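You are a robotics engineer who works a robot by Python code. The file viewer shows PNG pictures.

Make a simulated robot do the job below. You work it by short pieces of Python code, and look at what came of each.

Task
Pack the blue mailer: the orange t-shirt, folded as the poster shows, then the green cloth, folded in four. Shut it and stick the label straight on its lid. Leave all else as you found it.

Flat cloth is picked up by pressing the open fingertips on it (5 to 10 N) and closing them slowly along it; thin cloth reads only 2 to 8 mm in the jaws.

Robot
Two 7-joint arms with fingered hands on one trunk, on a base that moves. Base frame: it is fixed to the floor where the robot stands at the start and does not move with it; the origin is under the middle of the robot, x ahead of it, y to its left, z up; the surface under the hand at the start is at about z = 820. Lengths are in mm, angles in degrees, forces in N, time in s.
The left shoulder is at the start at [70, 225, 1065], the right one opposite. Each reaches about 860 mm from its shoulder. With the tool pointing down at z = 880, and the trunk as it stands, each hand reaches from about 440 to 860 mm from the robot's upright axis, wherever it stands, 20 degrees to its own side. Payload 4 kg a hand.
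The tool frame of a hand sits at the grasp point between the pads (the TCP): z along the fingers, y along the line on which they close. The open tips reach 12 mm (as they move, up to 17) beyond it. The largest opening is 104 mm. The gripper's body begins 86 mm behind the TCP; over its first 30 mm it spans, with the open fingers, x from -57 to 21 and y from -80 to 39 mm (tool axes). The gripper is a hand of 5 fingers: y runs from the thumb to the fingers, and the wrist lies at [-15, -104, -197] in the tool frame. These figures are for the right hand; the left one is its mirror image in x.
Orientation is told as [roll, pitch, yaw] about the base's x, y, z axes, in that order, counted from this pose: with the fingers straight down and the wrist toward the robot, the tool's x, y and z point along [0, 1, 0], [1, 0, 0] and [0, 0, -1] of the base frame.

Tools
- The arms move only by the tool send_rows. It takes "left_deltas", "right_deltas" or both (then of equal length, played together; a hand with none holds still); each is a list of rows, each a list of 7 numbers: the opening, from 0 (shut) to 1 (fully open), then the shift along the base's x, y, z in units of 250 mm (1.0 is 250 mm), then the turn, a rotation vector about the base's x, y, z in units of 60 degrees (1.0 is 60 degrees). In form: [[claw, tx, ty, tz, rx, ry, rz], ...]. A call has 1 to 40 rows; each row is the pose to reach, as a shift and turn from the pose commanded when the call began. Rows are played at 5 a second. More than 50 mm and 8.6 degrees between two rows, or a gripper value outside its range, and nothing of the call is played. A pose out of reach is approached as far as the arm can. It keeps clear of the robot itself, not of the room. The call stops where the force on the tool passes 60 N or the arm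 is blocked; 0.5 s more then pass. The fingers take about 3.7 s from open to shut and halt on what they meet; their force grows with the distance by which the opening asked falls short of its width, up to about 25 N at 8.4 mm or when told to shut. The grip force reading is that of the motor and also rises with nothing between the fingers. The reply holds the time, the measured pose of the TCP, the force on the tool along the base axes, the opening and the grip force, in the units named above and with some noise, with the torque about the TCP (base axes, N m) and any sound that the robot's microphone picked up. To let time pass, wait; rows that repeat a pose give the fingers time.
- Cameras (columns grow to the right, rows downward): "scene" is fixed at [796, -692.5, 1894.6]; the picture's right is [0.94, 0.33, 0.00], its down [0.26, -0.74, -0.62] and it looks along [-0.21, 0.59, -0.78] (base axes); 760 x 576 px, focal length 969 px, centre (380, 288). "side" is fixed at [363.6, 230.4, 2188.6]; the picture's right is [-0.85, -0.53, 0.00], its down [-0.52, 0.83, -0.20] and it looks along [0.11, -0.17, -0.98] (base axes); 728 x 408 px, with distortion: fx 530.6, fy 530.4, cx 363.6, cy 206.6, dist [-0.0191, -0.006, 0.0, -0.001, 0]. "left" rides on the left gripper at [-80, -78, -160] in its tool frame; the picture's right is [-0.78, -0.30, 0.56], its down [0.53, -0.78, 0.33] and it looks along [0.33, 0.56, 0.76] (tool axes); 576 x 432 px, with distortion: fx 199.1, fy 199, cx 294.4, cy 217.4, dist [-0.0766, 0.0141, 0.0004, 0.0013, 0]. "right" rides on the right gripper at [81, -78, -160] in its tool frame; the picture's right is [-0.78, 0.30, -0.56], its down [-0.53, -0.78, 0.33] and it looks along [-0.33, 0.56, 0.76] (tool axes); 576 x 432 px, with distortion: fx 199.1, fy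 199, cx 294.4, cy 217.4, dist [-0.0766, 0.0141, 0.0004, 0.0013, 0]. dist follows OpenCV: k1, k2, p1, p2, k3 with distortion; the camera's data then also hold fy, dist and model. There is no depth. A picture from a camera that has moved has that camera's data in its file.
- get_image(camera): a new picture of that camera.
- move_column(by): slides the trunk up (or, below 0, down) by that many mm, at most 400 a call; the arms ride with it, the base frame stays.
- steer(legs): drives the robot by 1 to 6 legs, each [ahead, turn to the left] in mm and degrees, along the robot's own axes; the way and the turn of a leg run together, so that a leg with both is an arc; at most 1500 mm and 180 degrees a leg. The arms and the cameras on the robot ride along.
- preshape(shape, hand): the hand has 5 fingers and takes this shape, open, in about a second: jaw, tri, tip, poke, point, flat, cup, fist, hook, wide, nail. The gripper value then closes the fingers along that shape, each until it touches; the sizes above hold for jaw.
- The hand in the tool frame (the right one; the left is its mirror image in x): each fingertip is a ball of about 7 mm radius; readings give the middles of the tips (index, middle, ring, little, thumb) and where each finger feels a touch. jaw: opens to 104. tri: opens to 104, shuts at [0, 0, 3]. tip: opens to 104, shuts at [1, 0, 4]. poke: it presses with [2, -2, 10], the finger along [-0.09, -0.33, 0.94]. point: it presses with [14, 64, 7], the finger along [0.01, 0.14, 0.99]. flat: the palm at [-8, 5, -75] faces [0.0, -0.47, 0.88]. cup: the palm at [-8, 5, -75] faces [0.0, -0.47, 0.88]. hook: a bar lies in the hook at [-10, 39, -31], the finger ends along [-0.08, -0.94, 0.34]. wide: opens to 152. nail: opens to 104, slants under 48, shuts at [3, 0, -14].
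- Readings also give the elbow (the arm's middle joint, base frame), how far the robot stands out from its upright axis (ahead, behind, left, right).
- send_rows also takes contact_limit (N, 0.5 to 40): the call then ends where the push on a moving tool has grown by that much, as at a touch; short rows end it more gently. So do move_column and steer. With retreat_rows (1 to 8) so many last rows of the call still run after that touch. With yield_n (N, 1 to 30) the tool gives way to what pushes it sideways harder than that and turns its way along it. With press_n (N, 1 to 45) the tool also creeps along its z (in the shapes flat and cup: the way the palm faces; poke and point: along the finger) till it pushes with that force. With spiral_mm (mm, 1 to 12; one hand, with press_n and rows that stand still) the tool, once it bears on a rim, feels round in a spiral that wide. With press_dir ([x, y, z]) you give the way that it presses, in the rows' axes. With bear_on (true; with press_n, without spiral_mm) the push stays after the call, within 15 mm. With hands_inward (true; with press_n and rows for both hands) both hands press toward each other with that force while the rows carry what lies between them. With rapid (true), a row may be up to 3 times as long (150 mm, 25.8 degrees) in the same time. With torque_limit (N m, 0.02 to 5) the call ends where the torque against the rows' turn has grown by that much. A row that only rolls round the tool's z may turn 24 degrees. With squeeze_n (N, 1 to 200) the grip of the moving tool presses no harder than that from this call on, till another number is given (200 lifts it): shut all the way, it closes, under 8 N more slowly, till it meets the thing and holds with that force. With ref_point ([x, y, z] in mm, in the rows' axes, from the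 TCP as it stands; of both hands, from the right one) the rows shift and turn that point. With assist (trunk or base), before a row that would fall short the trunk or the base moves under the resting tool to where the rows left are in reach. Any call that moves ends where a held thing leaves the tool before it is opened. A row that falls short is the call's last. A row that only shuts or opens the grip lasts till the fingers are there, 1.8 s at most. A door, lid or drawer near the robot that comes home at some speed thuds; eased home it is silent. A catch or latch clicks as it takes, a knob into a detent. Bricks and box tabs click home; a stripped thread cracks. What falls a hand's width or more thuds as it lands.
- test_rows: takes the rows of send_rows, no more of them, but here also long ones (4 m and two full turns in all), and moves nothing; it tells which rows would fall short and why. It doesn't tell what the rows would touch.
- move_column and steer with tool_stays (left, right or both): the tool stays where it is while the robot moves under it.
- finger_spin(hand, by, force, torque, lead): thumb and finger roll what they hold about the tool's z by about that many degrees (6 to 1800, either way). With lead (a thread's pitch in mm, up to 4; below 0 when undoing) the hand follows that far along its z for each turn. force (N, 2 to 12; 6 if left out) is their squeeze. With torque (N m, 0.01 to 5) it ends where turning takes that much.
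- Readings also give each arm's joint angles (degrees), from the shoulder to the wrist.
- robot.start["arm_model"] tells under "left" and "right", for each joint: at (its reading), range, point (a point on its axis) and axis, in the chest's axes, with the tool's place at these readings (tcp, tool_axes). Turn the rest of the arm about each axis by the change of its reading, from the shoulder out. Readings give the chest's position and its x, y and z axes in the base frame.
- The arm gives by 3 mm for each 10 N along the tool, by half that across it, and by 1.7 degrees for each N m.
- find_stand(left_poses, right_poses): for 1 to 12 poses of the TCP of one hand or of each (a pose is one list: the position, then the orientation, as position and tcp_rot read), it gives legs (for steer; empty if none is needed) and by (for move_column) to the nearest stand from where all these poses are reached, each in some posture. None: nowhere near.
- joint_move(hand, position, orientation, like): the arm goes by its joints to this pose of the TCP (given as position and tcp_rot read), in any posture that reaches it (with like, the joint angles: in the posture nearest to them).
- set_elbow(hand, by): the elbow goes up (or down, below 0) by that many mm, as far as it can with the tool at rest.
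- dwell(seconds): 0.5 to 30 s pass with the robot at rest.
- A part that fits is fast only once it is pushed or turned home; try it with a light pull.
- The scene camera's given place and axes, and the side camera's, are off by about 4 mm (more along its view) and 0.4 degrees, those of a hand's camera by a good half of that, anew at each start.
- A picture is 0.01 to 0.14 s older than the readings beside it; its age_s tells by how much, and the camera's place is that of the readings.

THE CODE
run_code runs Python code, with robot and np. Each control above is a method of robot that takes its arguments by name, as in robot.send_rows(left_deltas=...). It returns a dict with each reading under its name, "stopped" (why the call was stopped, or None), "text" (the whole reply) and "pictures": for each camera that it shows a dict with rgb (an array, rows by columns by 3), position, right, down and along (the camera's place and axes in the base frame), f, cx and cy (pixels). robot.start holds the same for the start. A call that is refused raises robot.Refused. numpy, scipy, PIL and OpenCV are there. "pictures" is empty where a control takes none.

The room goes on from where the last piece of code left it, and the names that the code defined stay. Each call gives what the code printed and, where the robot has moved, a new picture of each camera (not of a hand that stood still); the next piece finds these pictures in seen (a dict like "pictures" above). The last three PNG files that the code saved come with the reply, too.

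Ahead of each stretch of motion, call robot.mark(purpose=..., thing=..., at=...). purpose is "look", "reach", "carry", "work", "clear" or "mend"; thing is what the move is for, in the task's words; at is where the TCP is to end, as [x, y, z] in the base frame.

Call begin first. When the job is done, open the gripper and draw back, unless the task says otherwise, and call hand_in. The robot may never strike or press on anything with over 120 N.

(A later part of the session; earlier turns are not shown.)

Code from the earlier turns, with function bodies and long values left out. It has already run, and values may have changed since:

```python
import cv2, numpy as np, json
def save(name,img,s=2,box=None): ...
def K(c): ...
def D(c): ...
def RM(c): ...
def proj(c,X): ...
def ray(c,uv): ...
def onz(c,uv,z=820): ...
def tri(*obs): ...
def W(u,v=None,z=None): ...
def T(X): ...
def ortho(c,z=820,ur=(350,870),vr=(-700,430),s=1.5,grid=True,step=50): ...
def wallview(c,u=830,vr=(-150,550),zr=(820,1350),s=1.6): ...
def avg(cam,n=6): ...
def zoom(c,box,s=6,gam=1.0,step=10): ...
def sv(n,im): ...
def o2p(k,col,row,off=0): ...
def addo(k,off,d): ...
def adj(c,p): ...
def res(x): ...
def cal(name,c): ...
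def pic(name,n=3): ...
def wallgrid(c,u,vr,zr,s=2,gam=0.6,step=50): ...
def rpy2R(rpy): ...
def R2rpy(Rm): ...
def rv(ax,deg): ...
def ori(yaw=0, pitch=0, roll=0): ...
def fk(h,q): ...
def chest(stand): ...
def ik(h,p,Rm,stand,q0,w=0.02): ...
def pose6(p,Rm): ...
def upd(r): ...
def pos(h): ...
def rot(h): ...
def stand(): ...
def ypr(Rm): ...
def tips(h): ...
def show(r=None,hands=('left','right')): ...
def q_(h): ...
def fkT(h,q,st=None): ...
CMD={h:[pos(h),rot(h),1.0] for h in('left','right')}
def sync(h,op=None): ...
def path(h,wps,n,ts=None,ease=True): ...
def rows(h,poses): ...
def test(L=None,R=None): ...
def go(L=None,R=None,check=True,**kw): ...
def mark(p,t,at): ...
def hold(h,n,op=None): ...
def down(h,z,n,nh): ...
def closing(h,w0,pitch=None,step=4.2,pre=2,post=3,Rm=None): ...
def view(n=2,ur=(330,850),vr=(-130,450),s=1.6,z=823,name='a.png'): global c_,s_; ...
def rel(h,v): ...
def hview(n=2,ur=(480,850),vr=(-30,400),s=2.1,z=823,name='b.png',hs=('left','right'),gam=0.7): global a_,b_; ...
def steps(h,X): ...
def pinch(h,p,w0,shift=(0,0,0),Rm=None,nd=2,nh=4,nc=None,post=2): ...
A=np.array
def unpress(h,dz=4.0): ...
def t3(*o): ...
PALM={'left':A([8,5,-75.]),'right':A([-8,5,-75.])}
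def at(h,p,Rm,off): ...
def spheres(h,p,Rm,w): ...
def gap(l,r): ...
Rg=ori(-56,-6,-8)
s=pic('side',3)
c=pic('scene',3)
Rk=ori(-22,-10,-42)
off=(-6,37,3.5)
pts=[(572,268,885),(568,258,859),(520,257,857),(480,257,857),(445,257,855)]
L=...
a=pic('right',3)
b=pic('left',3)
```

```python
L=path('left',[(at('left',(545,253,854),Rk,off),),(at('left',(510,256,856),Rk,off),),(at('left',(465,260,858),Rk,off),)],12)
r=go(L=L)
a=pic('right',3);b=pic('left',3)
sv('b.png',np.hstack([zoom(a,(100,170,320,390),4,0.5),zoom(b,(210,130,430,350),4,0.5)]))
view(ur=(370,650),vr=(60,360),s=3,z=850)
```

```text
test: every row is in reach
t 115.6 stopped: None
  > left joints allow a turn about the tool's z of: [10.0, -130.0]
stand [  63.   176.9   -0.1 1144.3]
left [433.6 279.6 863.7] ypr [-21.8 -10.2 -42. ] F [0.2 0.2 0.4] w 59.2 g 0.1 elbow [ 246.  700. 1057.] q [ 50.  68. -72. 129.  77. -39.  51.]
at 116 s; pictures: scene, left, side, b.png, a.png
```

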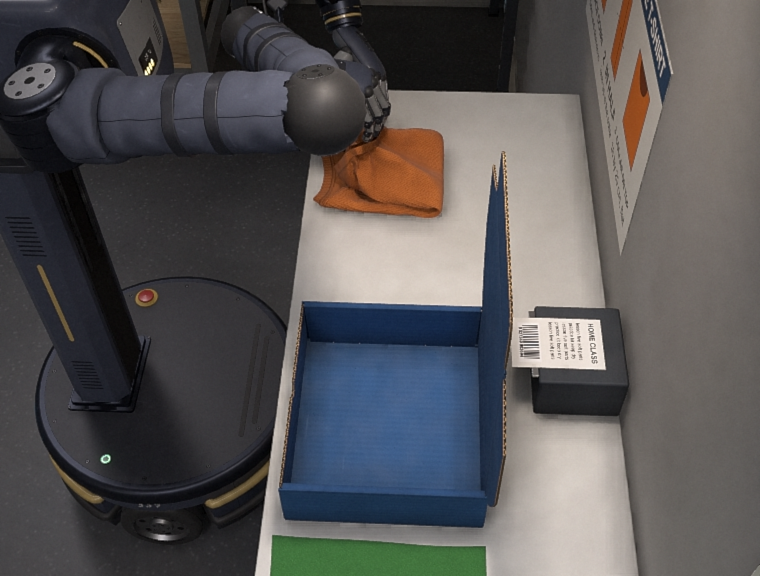

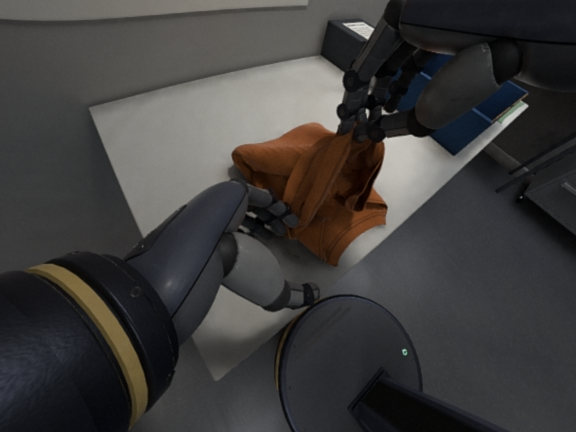

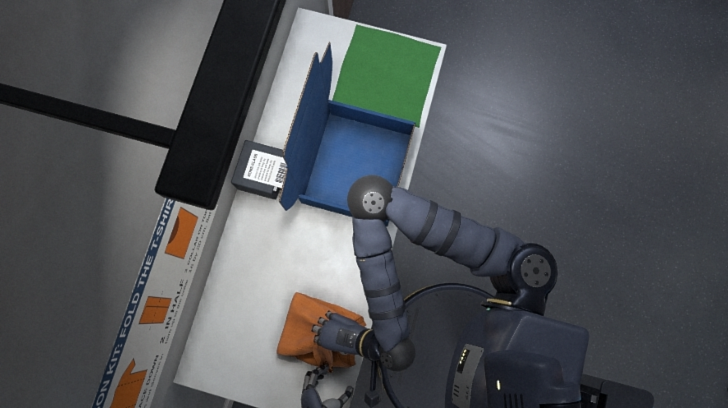

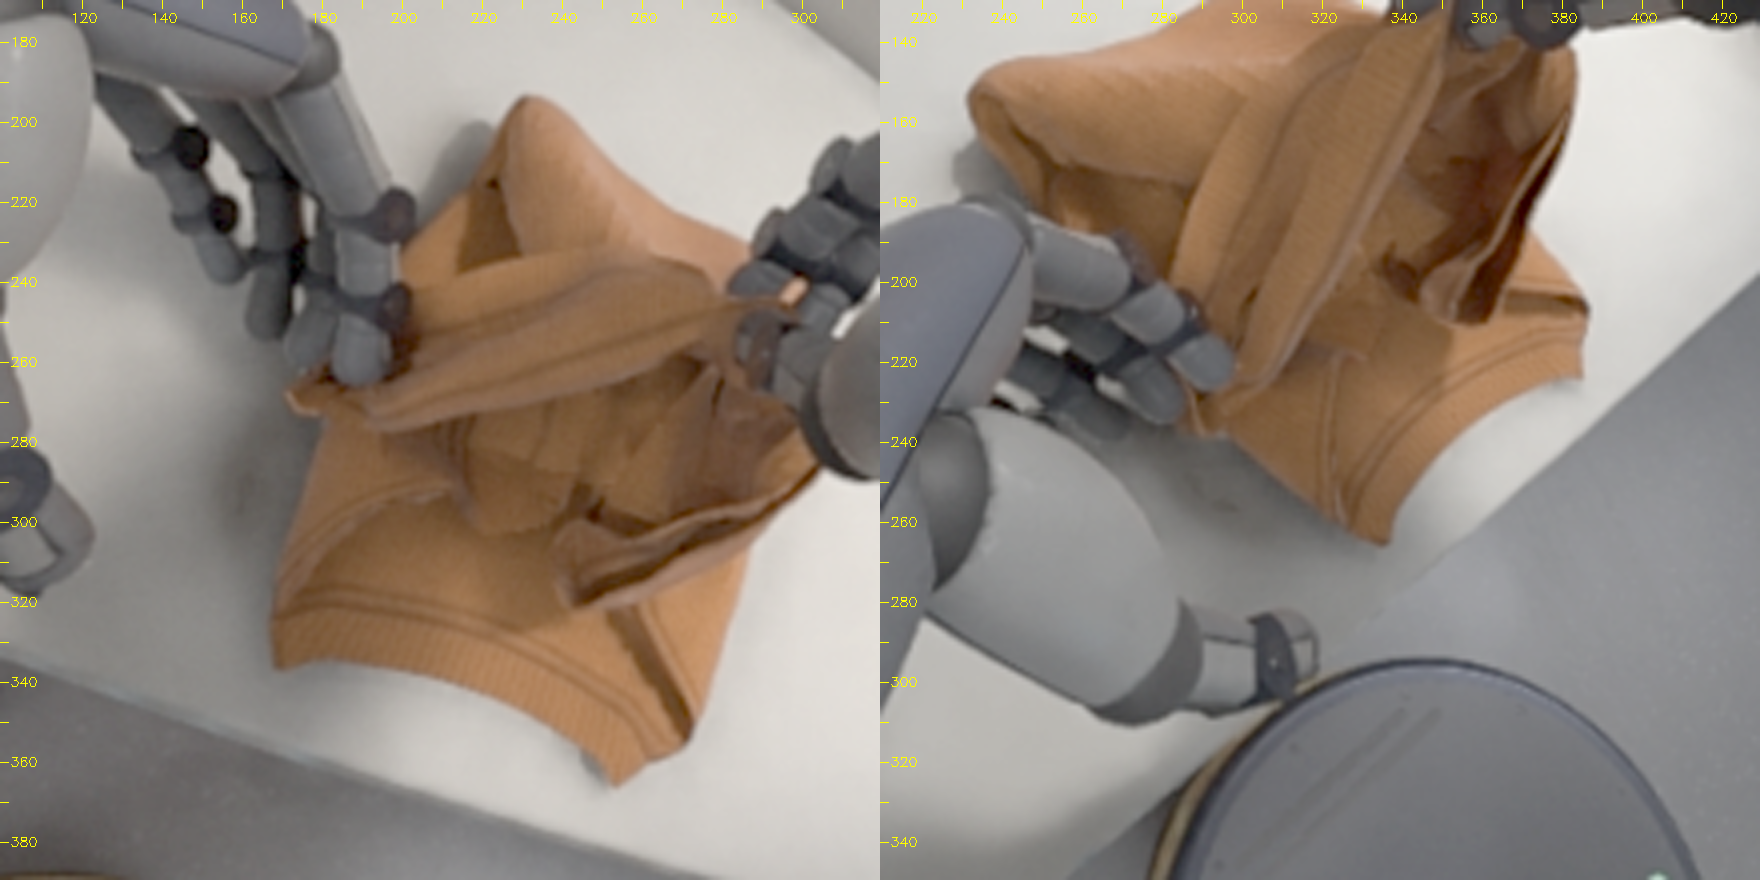

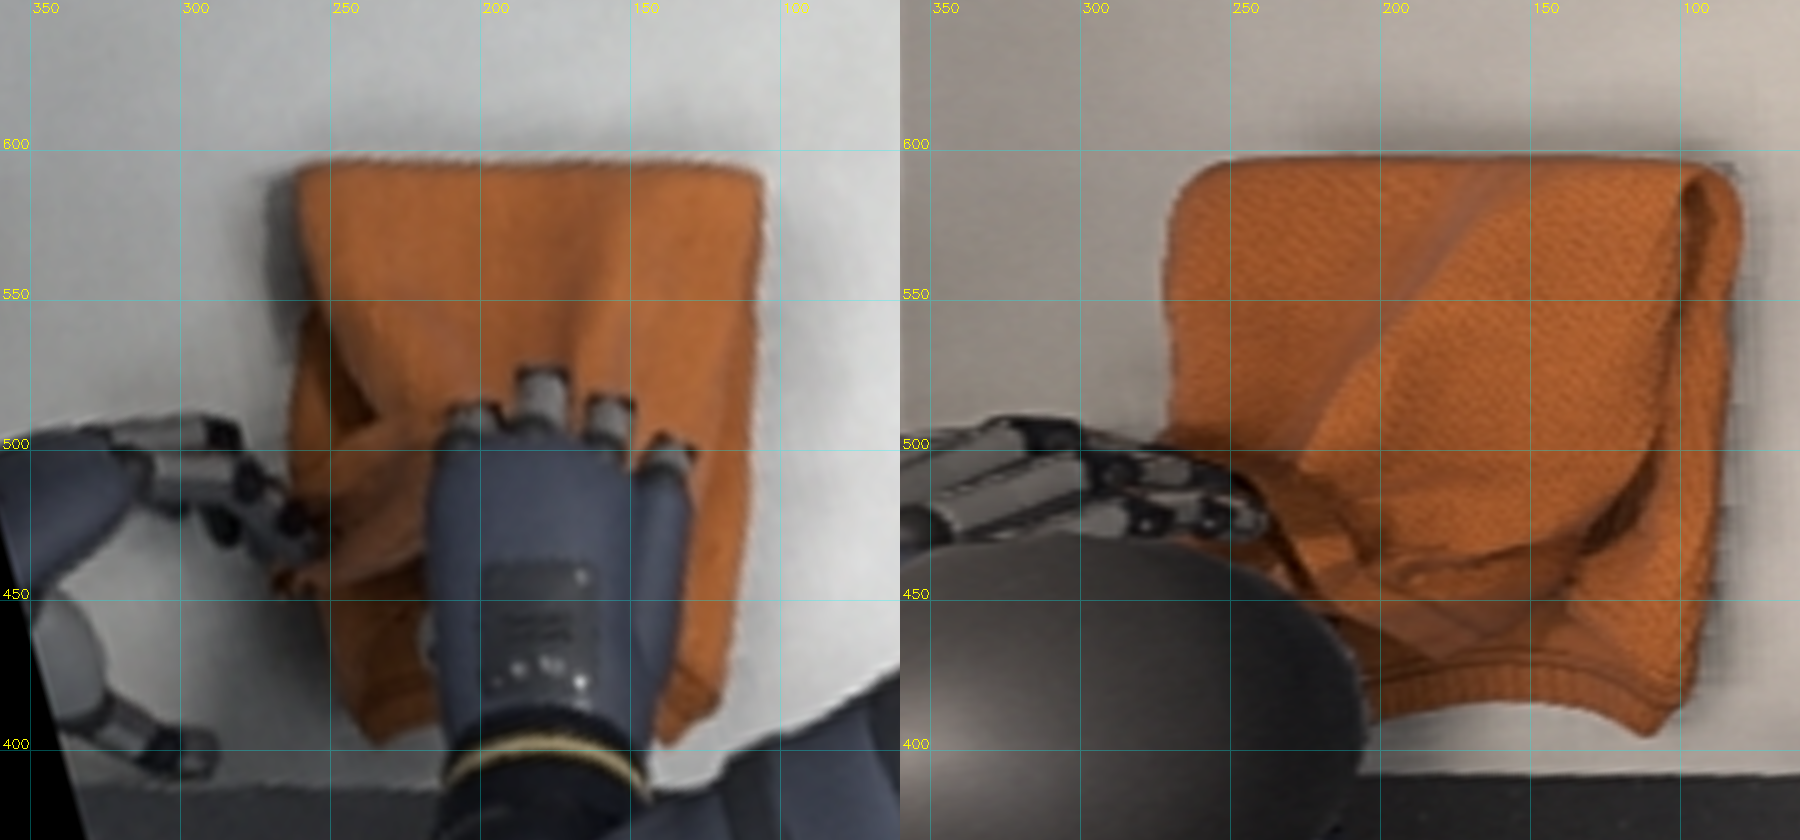

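```python
Rk2=ori(-32,-10,-40)
L=path('left',[(at('left',(435,256,856),Rk,off),ori(-27,-10,-41)),(at('left',(405,243,853),Rk2,off),Rk2)],10)
R=path('right',[((452,186,912),ori(5,12),0),((432,185,884),ori(10,10),0)],10)
print([gap((l[0],l[1],60),(r_[0],r_[1],0))[0] for l,r_ in zip(L,R)])
r=go(L,R)
a=pic('right',3);b=pic('left',3)
sv('b.png',np.hstack([zoom(a,(100,150,340,390),3.7,0.5),zoom(b,(190,100,430,340),3.7,0.5)]))
view(ur=(370,650),vr=(60,360),s=3,z=845)
```

```text
[np.float64(34.1), np.float64(34.8), np.float64(35.5), np.float64(36.1), np.float64(36.6), np.float64(37.0), np.float64(37.3), np.float64(37.5), np.float64(37.7), np.float64(37.8)]
test: every row is in reach
t 117.9 stopped: None
  > left joints allow a turn about the tool's z of: [210.0, -180.0]
  > right joints allow a turn about the tool's z of: [50.0, -190.0]
stand [  63.2  176.8   -0.1 1144.2]
left [378.1 268.6 858. ] ypr [-31.9 -10.  -40.2] F [ 1.3 -1.3 -0.5] w 59.2 g 0.1 elbow [ 241.  701. 1055.] q [ 48.  68. -74. 135.  77. -41.  44.]
right [432.7 183.9 884.3] ypr [10.2 10.3  0.2] F [-1.3  0.2  2.2] w 4.0 g 25.1 elbow [ 458.  -97. 1175.] q [  97.   12. -115.  138.   35.  -94.  124.]
at 118 s; pictures: scene, right, left, side, b.png, a.png
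```

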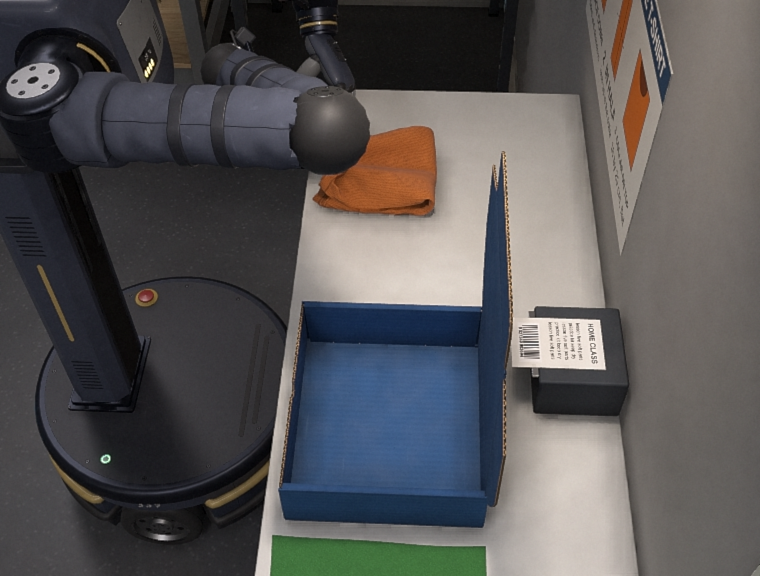

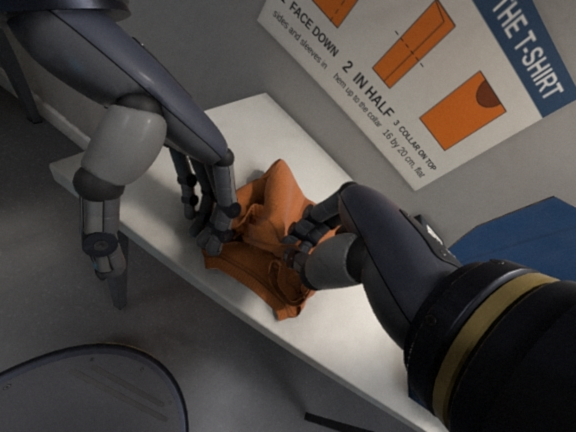

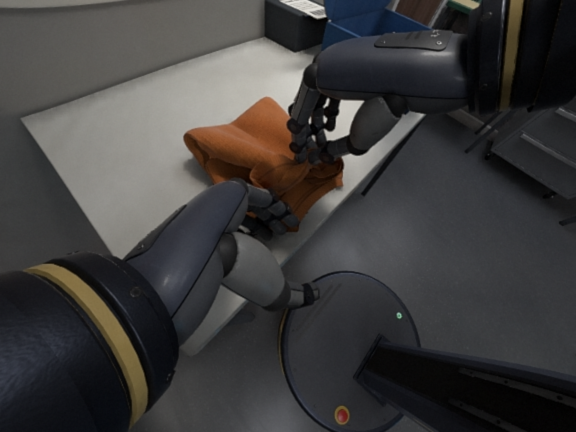

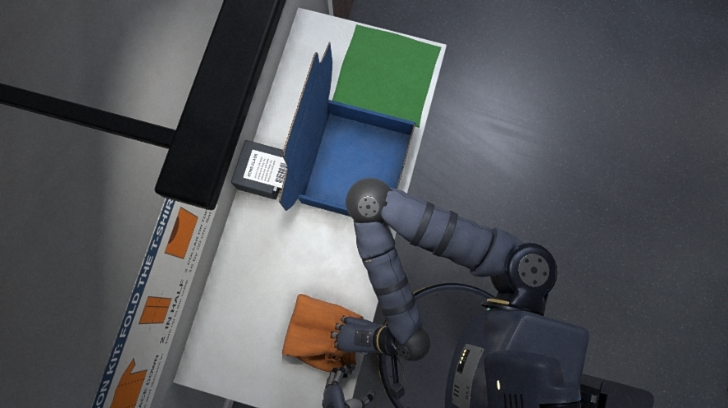

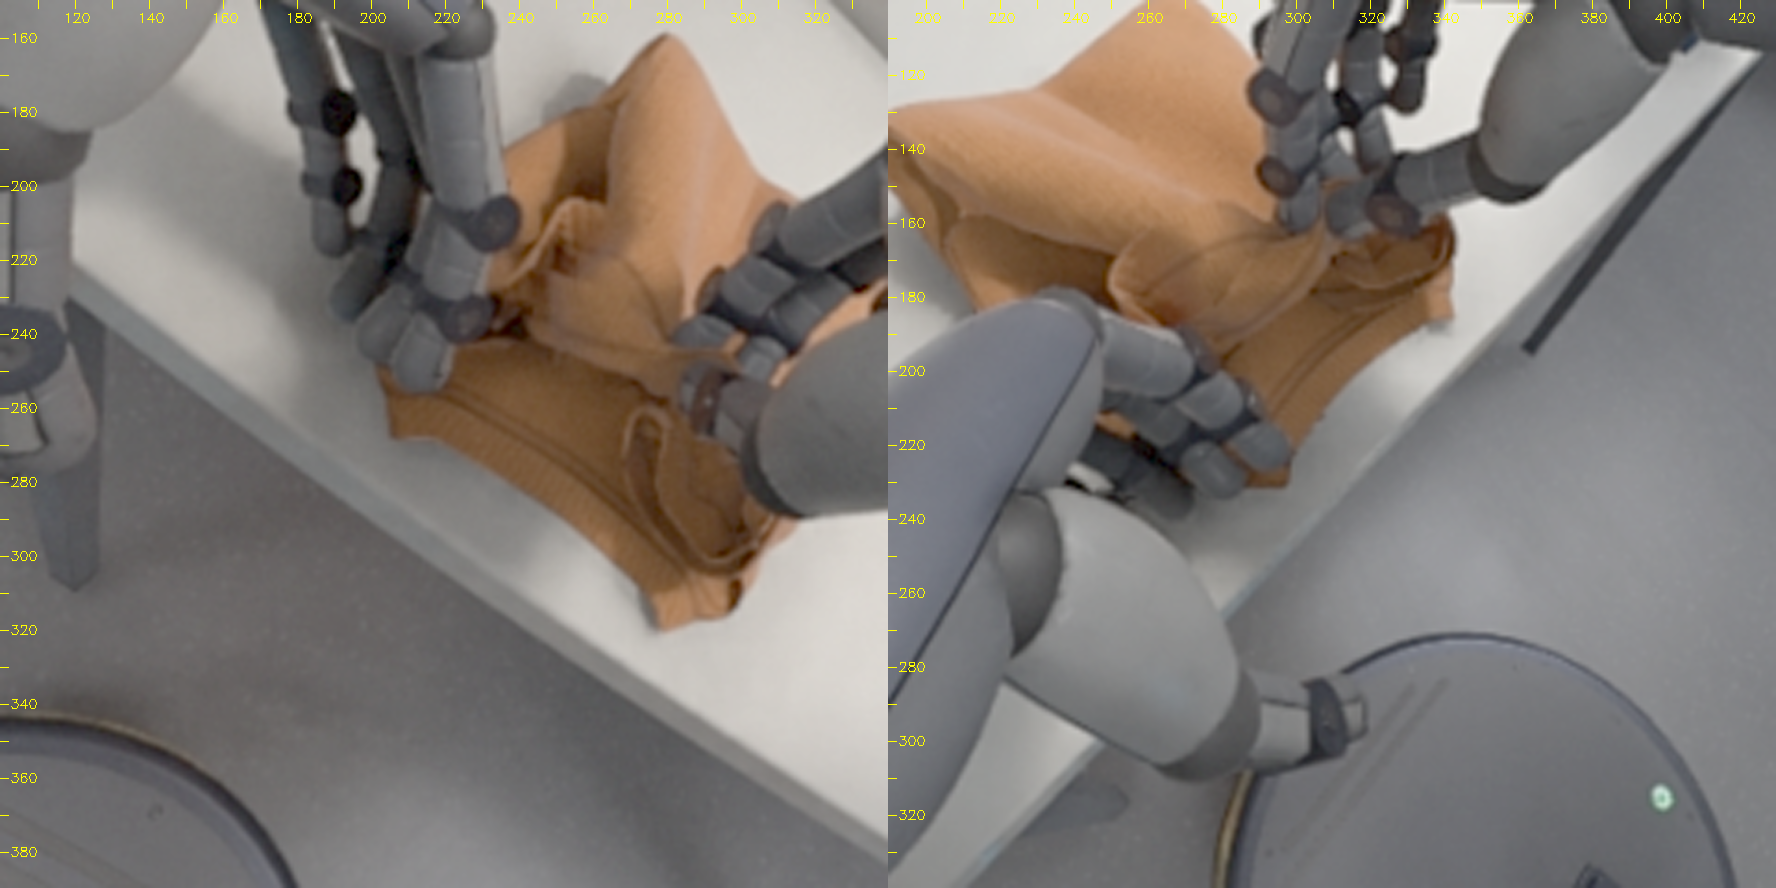

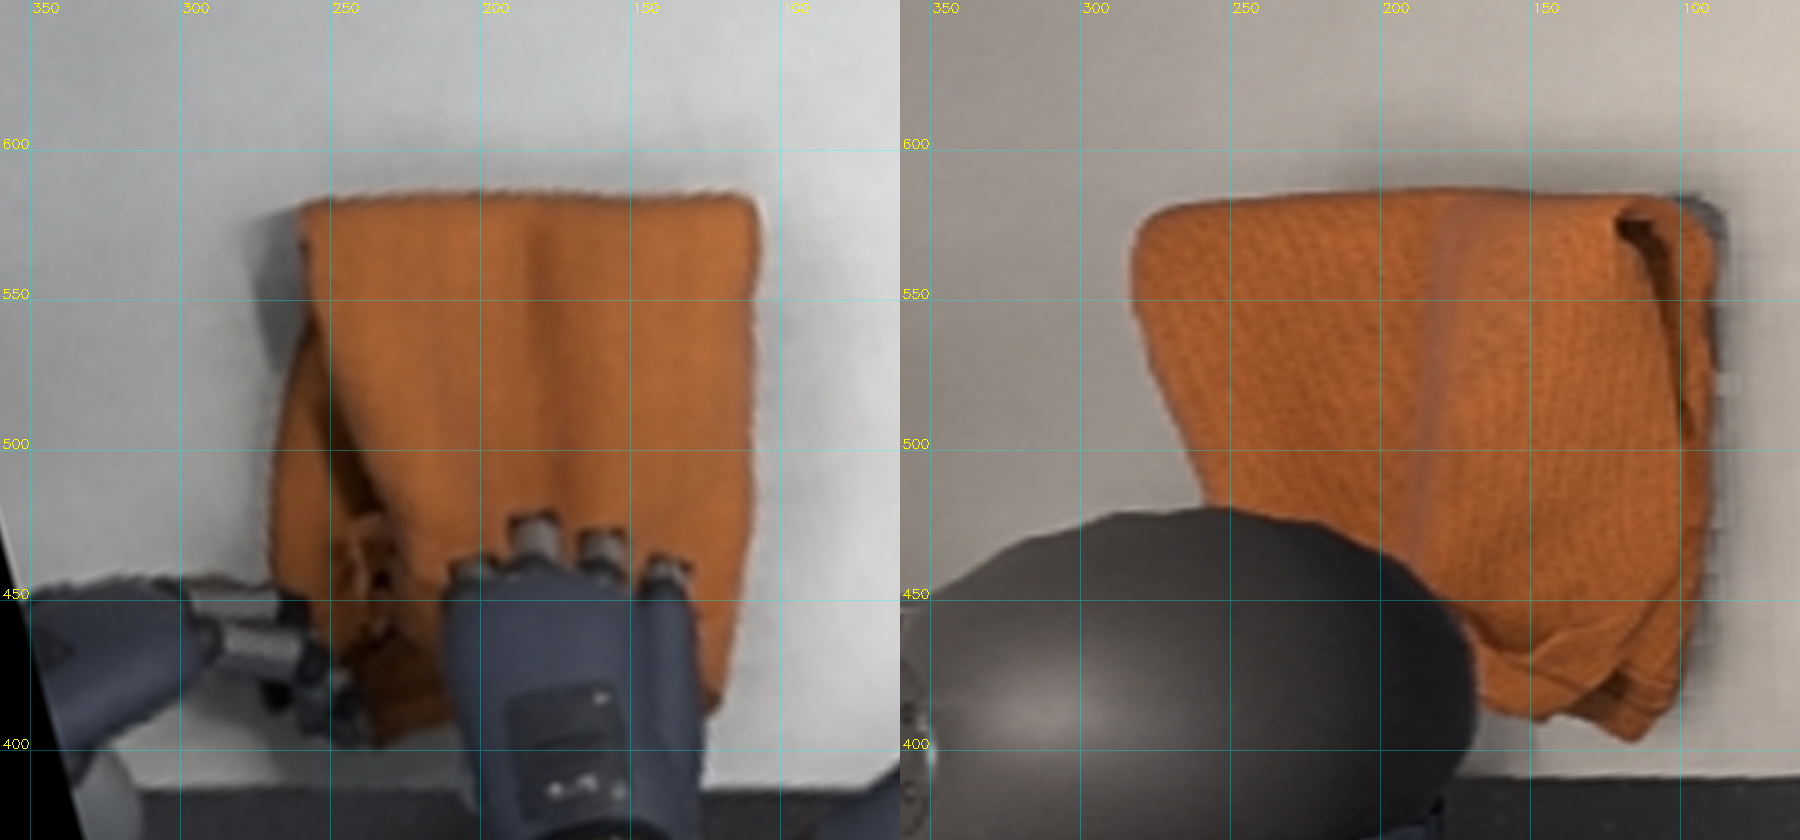

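```python
mark('clear','orange t-shirt',(470,120,960))
sync('right',0.0)
R=[(A([432,186,873.]),ori(9,9),0),(A([431,189,860.]),ori(8,8),0),(A([431,191,851.]),ori(8,7),0),(A([431,191,849.]),ori(8,6),10/104),(A([428,191,849.]),ori(8,4),17/104),(A([423,191,851.]),ori(8,1),20/104),(A([418,191,857.]),ori(8,0),20/104),
   (A([419,189,872.]),ori(8,0),24/104),(A([426,180,897.]),ori(8,0),30/104),(A([440,160,925.]),ori(7,0),38/104),(A([460,130,950.]),ori(6,0),46/104),(A([480,100,968.]),ori(5,0),54/104),(A([492,82,975.]),ori(4,0),60/104)]
L=path('left',[((385,300,880),ori(-40,-6,-33),70),((450,330,925),ori(-62,8,-15),90),((540,300,925),ori(-86,22,0),104)],13,ts=[0.25,0.6,1])
print(steps('left',L),steps('right',R),min(gap((l[0],l[1],l[2]*104),(r_[0],r_[1],r_[2]*104))[0] for l,r_ in zip(L,R)))
r=go(L,R)
show(robot.preshape(shape='flat',hand='left'),['left'])
view(ur=(370,650),vr=(60,360),s=3,z=845)
a=pic('right',3);b=pic('left',3)
sv('b.png',np.hstack([zoom(a,(40,150,300,400),3.5,0.5),zoom(b,(250,100,510,350),3.5,0.5)]))
```

```text
(np.float64(27.4), np.float64(8.8)) (np.float64(43.9), np.float64(3.0)) 39.4
test: every row is in reach
Traceback (most recent call last):
  File "code52", line 8, in <module>
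    r=go(L,R)
  File "code13", line 38, in go
    r=robot.send_rows(**a,**kw); show(r,[h for h,X in(('left',L),('right',R)) if X])
Refused: row 7 steps farther than a row can; nothing moved
at 118 s; pictures: scene, side
```

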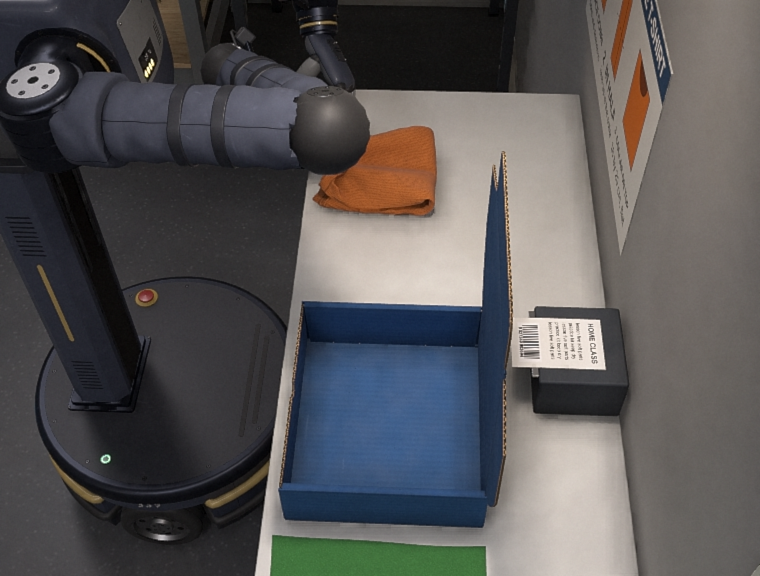

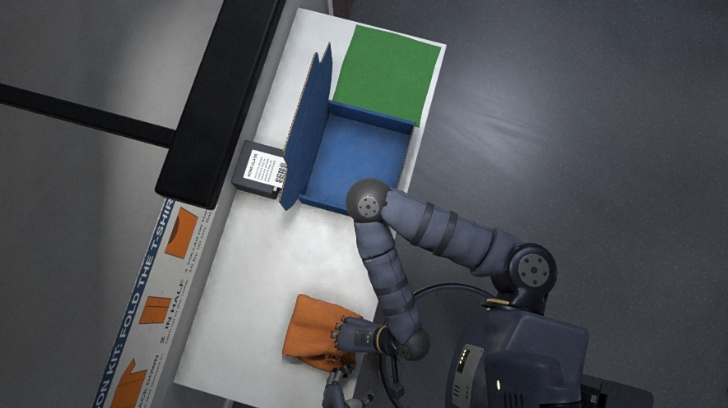

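```python
L=path('left',[((385,300,880),ori(-41,-5,-32),70),((450,330,925),ori(-61,8,-17),90),((540,300,925),ori(-86,22,0),104)],13,ts=[0.25,0.6,1],ease=False)
print(steps('left',L),steps('right',R),min(gap((l[0],l[1],l[2]*104),(r_[0],r_[1],r_[2]*104))[0] for l,r_ in zip(L,R)))
r=go(L,R)
show(robot.preshape(shape='flat',hand='left'),['left'])
view(ur=(370,650),vr=(60,360),s=3,z=845)
a=pic('right',3);b=pic('left',3)
sv('b.png',np.hstack([zoom(a,(40,150,300,400),3.5,0.5),zoom(b,(250,100,510,350),3.5,0.5)]))
```

```text
(np.float64(22.2), np.float64(6.1)) (np.float64(43.9), np.float64(3.0)) 42.3
test: every row is in reach
t 121.3 stopped: None
  > left joints allow a turn about the tool's z of: [150.0, -180.0]
  > right joints allow a turn about the tool's z of: [120.0, -250.0]
stand [  63.2  176.7   -0.  1145. ]
left [540.6 300.4 924.9] ypr [-85.8  21.7  -0.1] F [ 0.  -0.6 -0.3] w 97.9 g 0.0 elbow [ 303.  666. 1043.] q [ 56.  56. -59. 105. 118. -56. -56.]
right [492.1  81.7 974.8] ypr [ 4.3 -0.   0.2] F [-2.8  2.5  1.2] w 58.6 g 0.0 elbow [ 383. -247. 1229.] q [ 110.   40. -104.  136.   62.  -80.   96.]
t 122.6 stopped: None
stand [  63.1  176.7   -0.1 1145. ]
left [540.1 300.5 924.7] ypr [-85.7  21.6  -0.2] F [-0.3 -0.6  0. ] w 0.0 g 0.1 elbow [ 303.  666. 1043.] q [ 56.  56. -59. 105. 118. -56. -55.]
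at 123 s; pictures: scene, right, left, side, a.png, b.png
```

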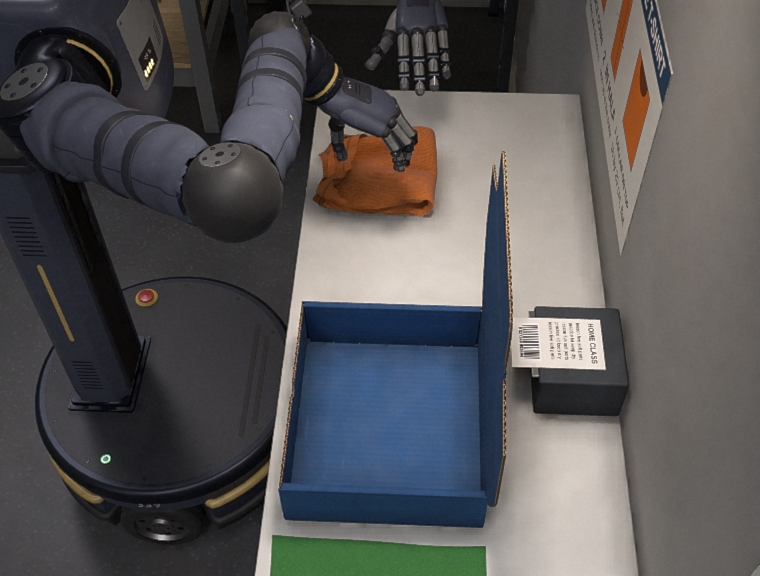

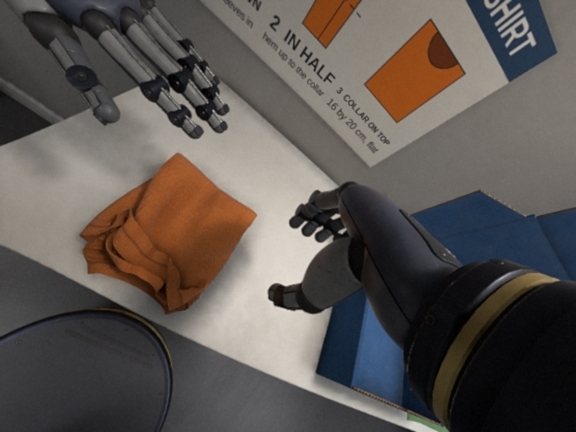

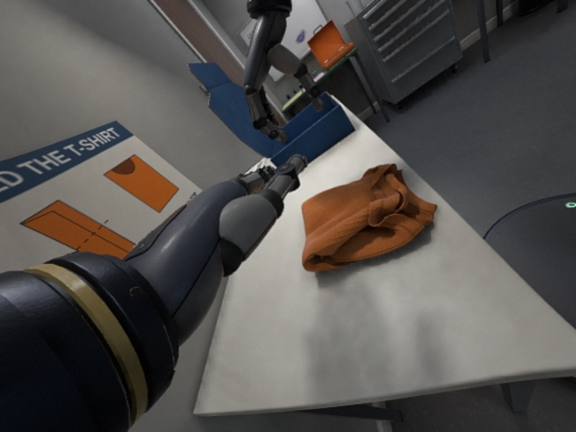

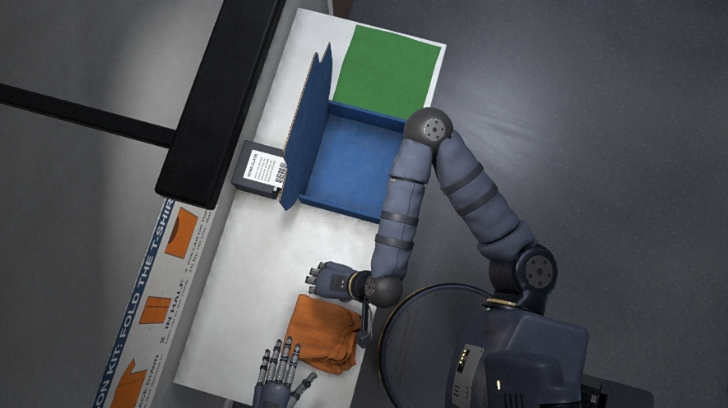

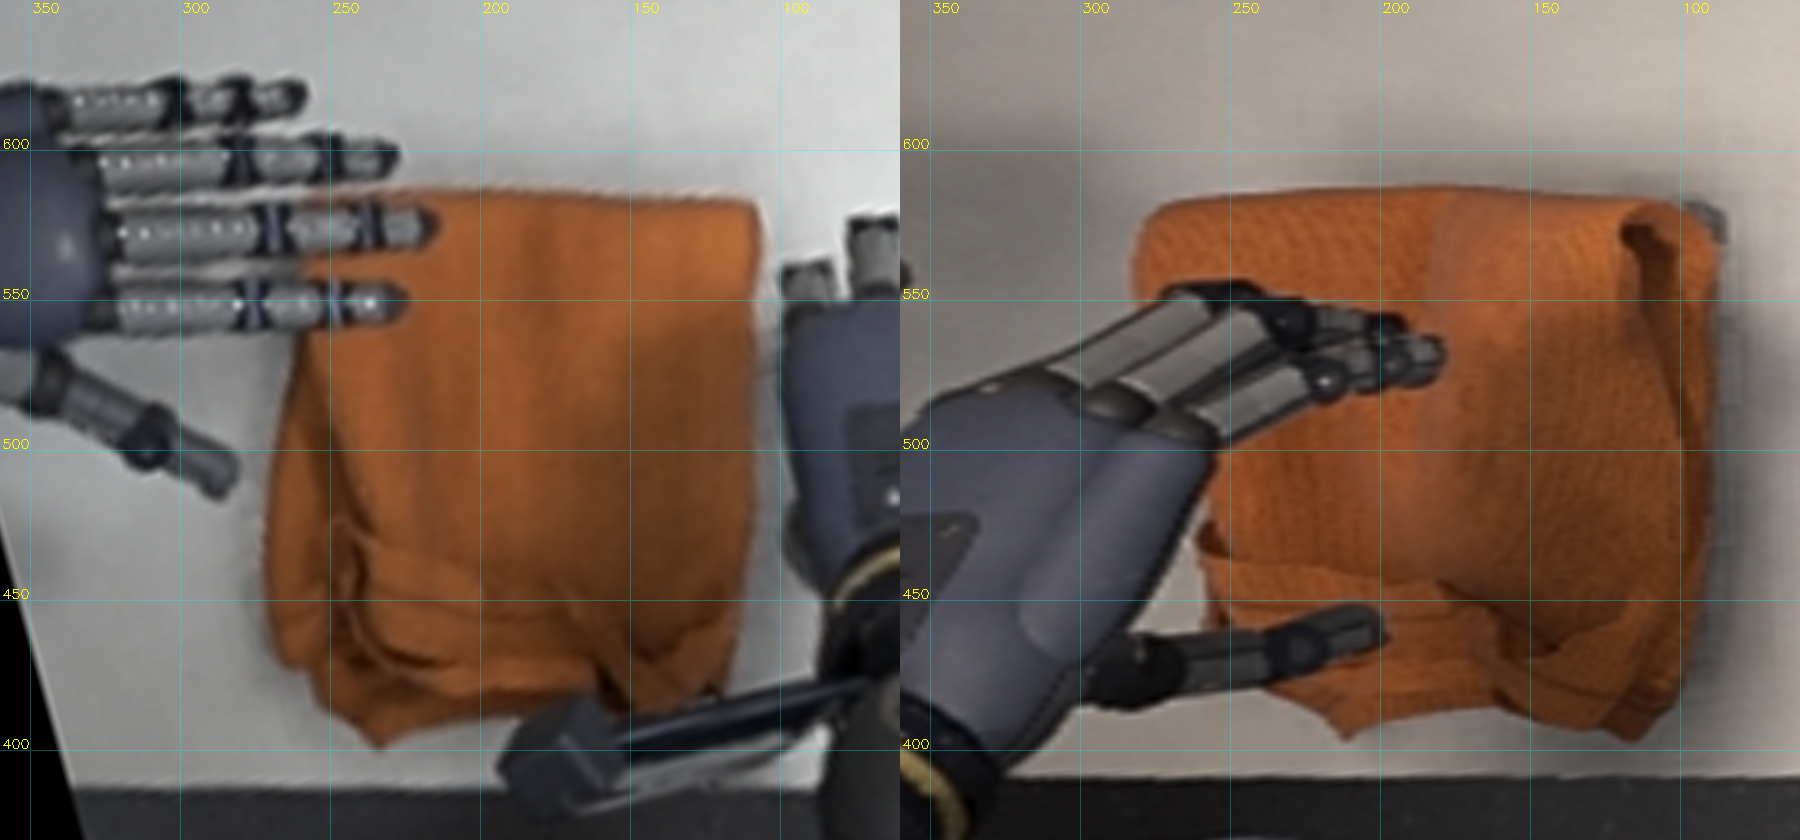

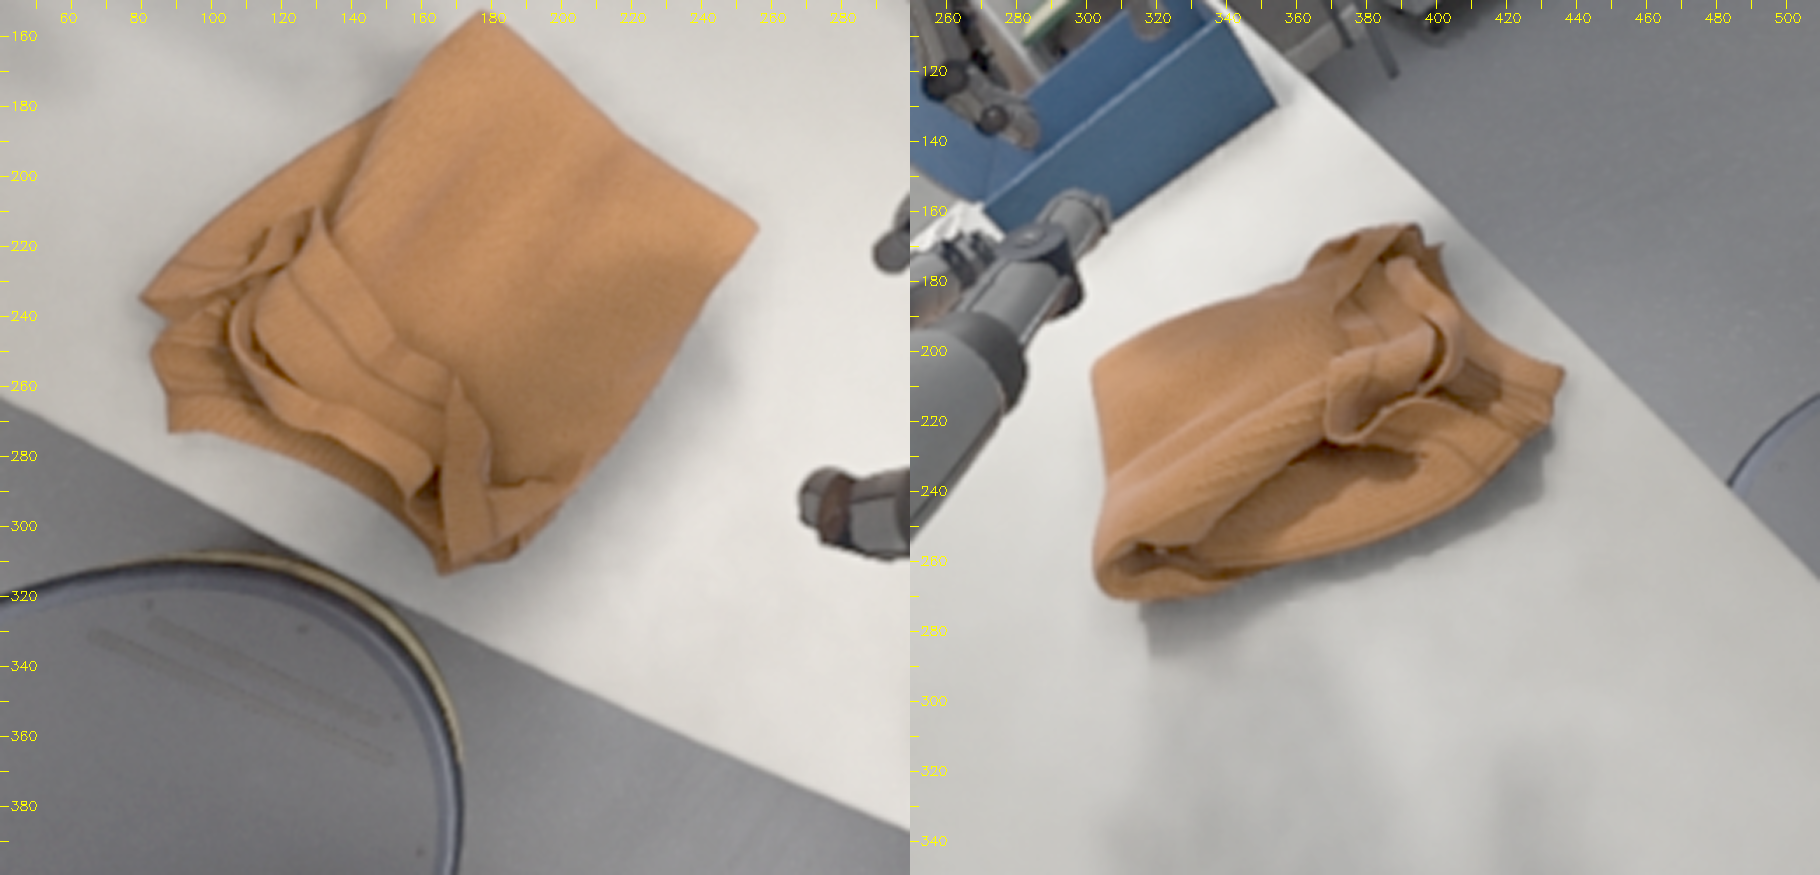

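```python
sync('left',1.0)
Rf=ori(-90,28)
tg=at('left',(556,216,846),Rf,PALM['left'])
mark('work','orange t-shirt',tg)
L=path('left',[(at('left',(548,240,915),Rf,PALM['left']),Rf),(at('left',(550,218,878),Rf,PALM['left']),Rf),(tg,Rf)],13,ts=[0.5,0.75,1])
print(steps('left',L),min(gap((l[0],l[1],104),(pos('right'),rot('right'),60))[0] for l in L))
r=go(L=L)
r=go(L=hold('left',9),press_n=20)
print(tips('left'))
```

```text
(np.float64(21.0), np.float64(1.5)) 82.0
test: every row is in reach
t 125.7 stopped: None
  > left joints allow a turn about the tool's z of: [130.0, -30.0]
stand [  62.9  176.7   -0.1 1145.2]
left [547.5 184.6 778. ] ypr [-90.   28.   -0.1] F [0.8 0.3 2.2] w 96.0 g 0.1 elbow [335. 575. 950.] q [ 44.  35. -65.  86. 116. -47. -74.]
test: every row is in reach
t 128.8 stopped: None
  > left_mean force: [-0.44, -0.35, 14.81]
  > right_mean force: [-2.45, 1.39, -0.24]
  > left joints allow a turn about the tool's z of: [130.0, -30.0]
stand [  61.4  176.5   -0.1 1145.2]
left [549.1 183.6 769.1] ypr [-90.   28.4  -0.3] F [ 1.1 -1.8 20.1] w 96.0 g 0.1 elbow [335. 569. 944.] q [ 43.  34. -64.  84. 116. -48. -76.]
[[536.9 111.3 836.8]
 [559.3  99.6 837.3]
 [581.6 108.7 836. ]
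 [604.1 133.8 836.7]
 [509.6 155.4 838. ]]
at 129 s; pictures: scene, left, side
```

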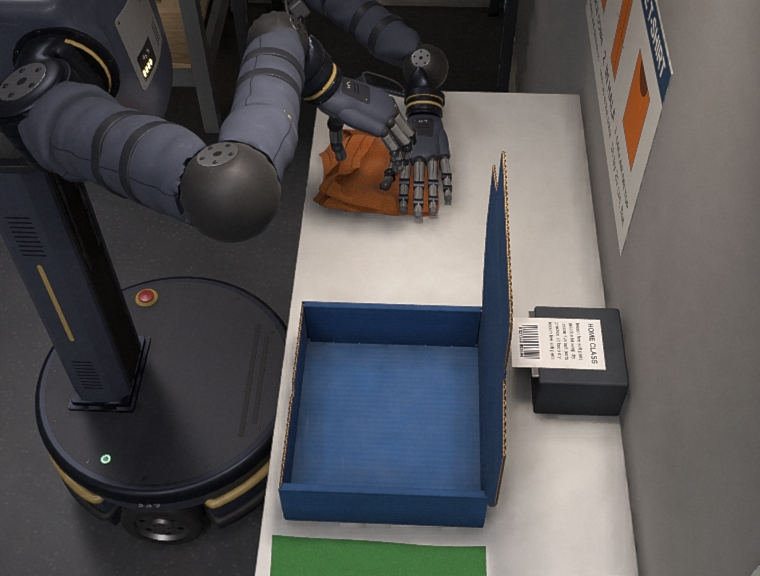

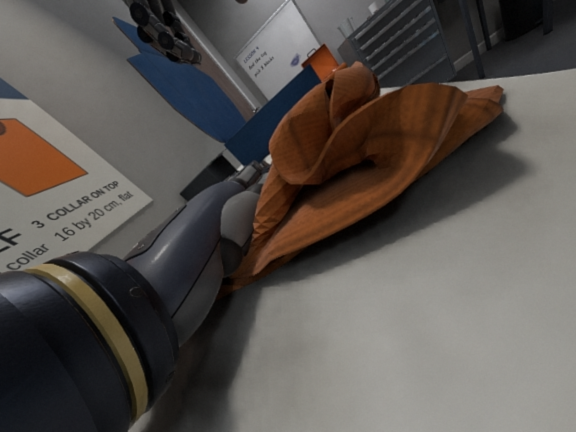

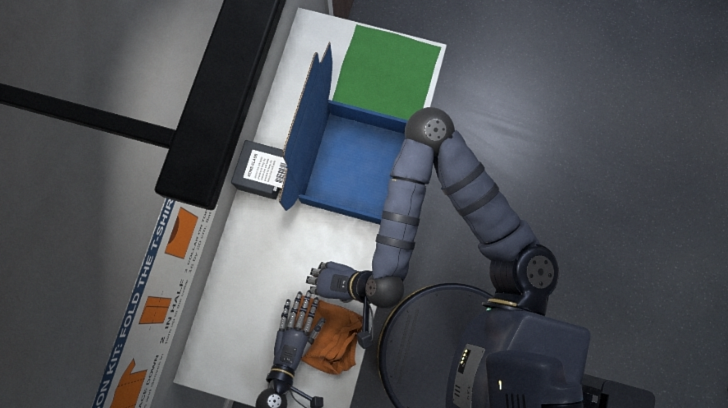

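```python
sync('left',1.0);CMD['left'][0][2]-=6
tg=at('left',(462,214,848),Rf,PALM['left'])
mark('work','orange t-shirt',tg)
L=path('left',[(at('left',(550,222,880),Rf,PALM['left']),Rf),(at('left',(490,262,900),Rf,PALM['left']),Rf),(at('left',(464,255,876),Rf,PALM['left']),Rf),(tg,Rf)],16,ts=[0.22,0.5,0.7,1])
print(steps('left',L),min(gap((l[0],l[1],104),(pos('right'),rot('right'),60))[0] for l in L))
r=go(L=L)
r=go(L=hold('left',9),press_n=20)
print(tips('left'))
view(ur=(370,650),vr=(60,360),s=3,z=835)
```

```text
(np.float64(26.0), np.float64(0.1)) 94.9
test: every row is in reach
t 133.4 stopped: None
  > left joints allow a turn about the tool's z of: [240.0, -10.0]
stand [  63.   176.7   -0.  1144.9]
left [453.1 184.2 775.3] ypr [-90.2  28.    0.4] F [-0.9 -0.3  2.1] w 96.0 g 0.1 elbow [290. 619. 952.] q [ 38.  44. -69. 106. 107. -36. -66.]
test: every row is in reach
t 135.8 stopped: None
  > left_mean force: [-0.38, -1.05, 14.33]
  > right_mean force: [-2.6, 1.46, -0.91]
  > left joints allow a turn about the tool's z of: [240.0, -20.0]
stand [  61.6  176.8   -0.1 1144.9]
left [453.9 183.8 765.8] ypr [-90.7  28.5   1.1] F [-0.7 -1.4 20.5] w 0.0 g 0.0 elbow [287. 616. 945.] q [ 36.  44. -68. 105. 108. -36. -69.]
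[[440.2 111.2 834.5]
 [463.8  99.6 833.4]
 [486.  109.6 833.9]
 [507.2 134.9 833.7]
 [411.3 156.2 832.8]]
at 136 s; pictures: scene, left, side, a.png
```

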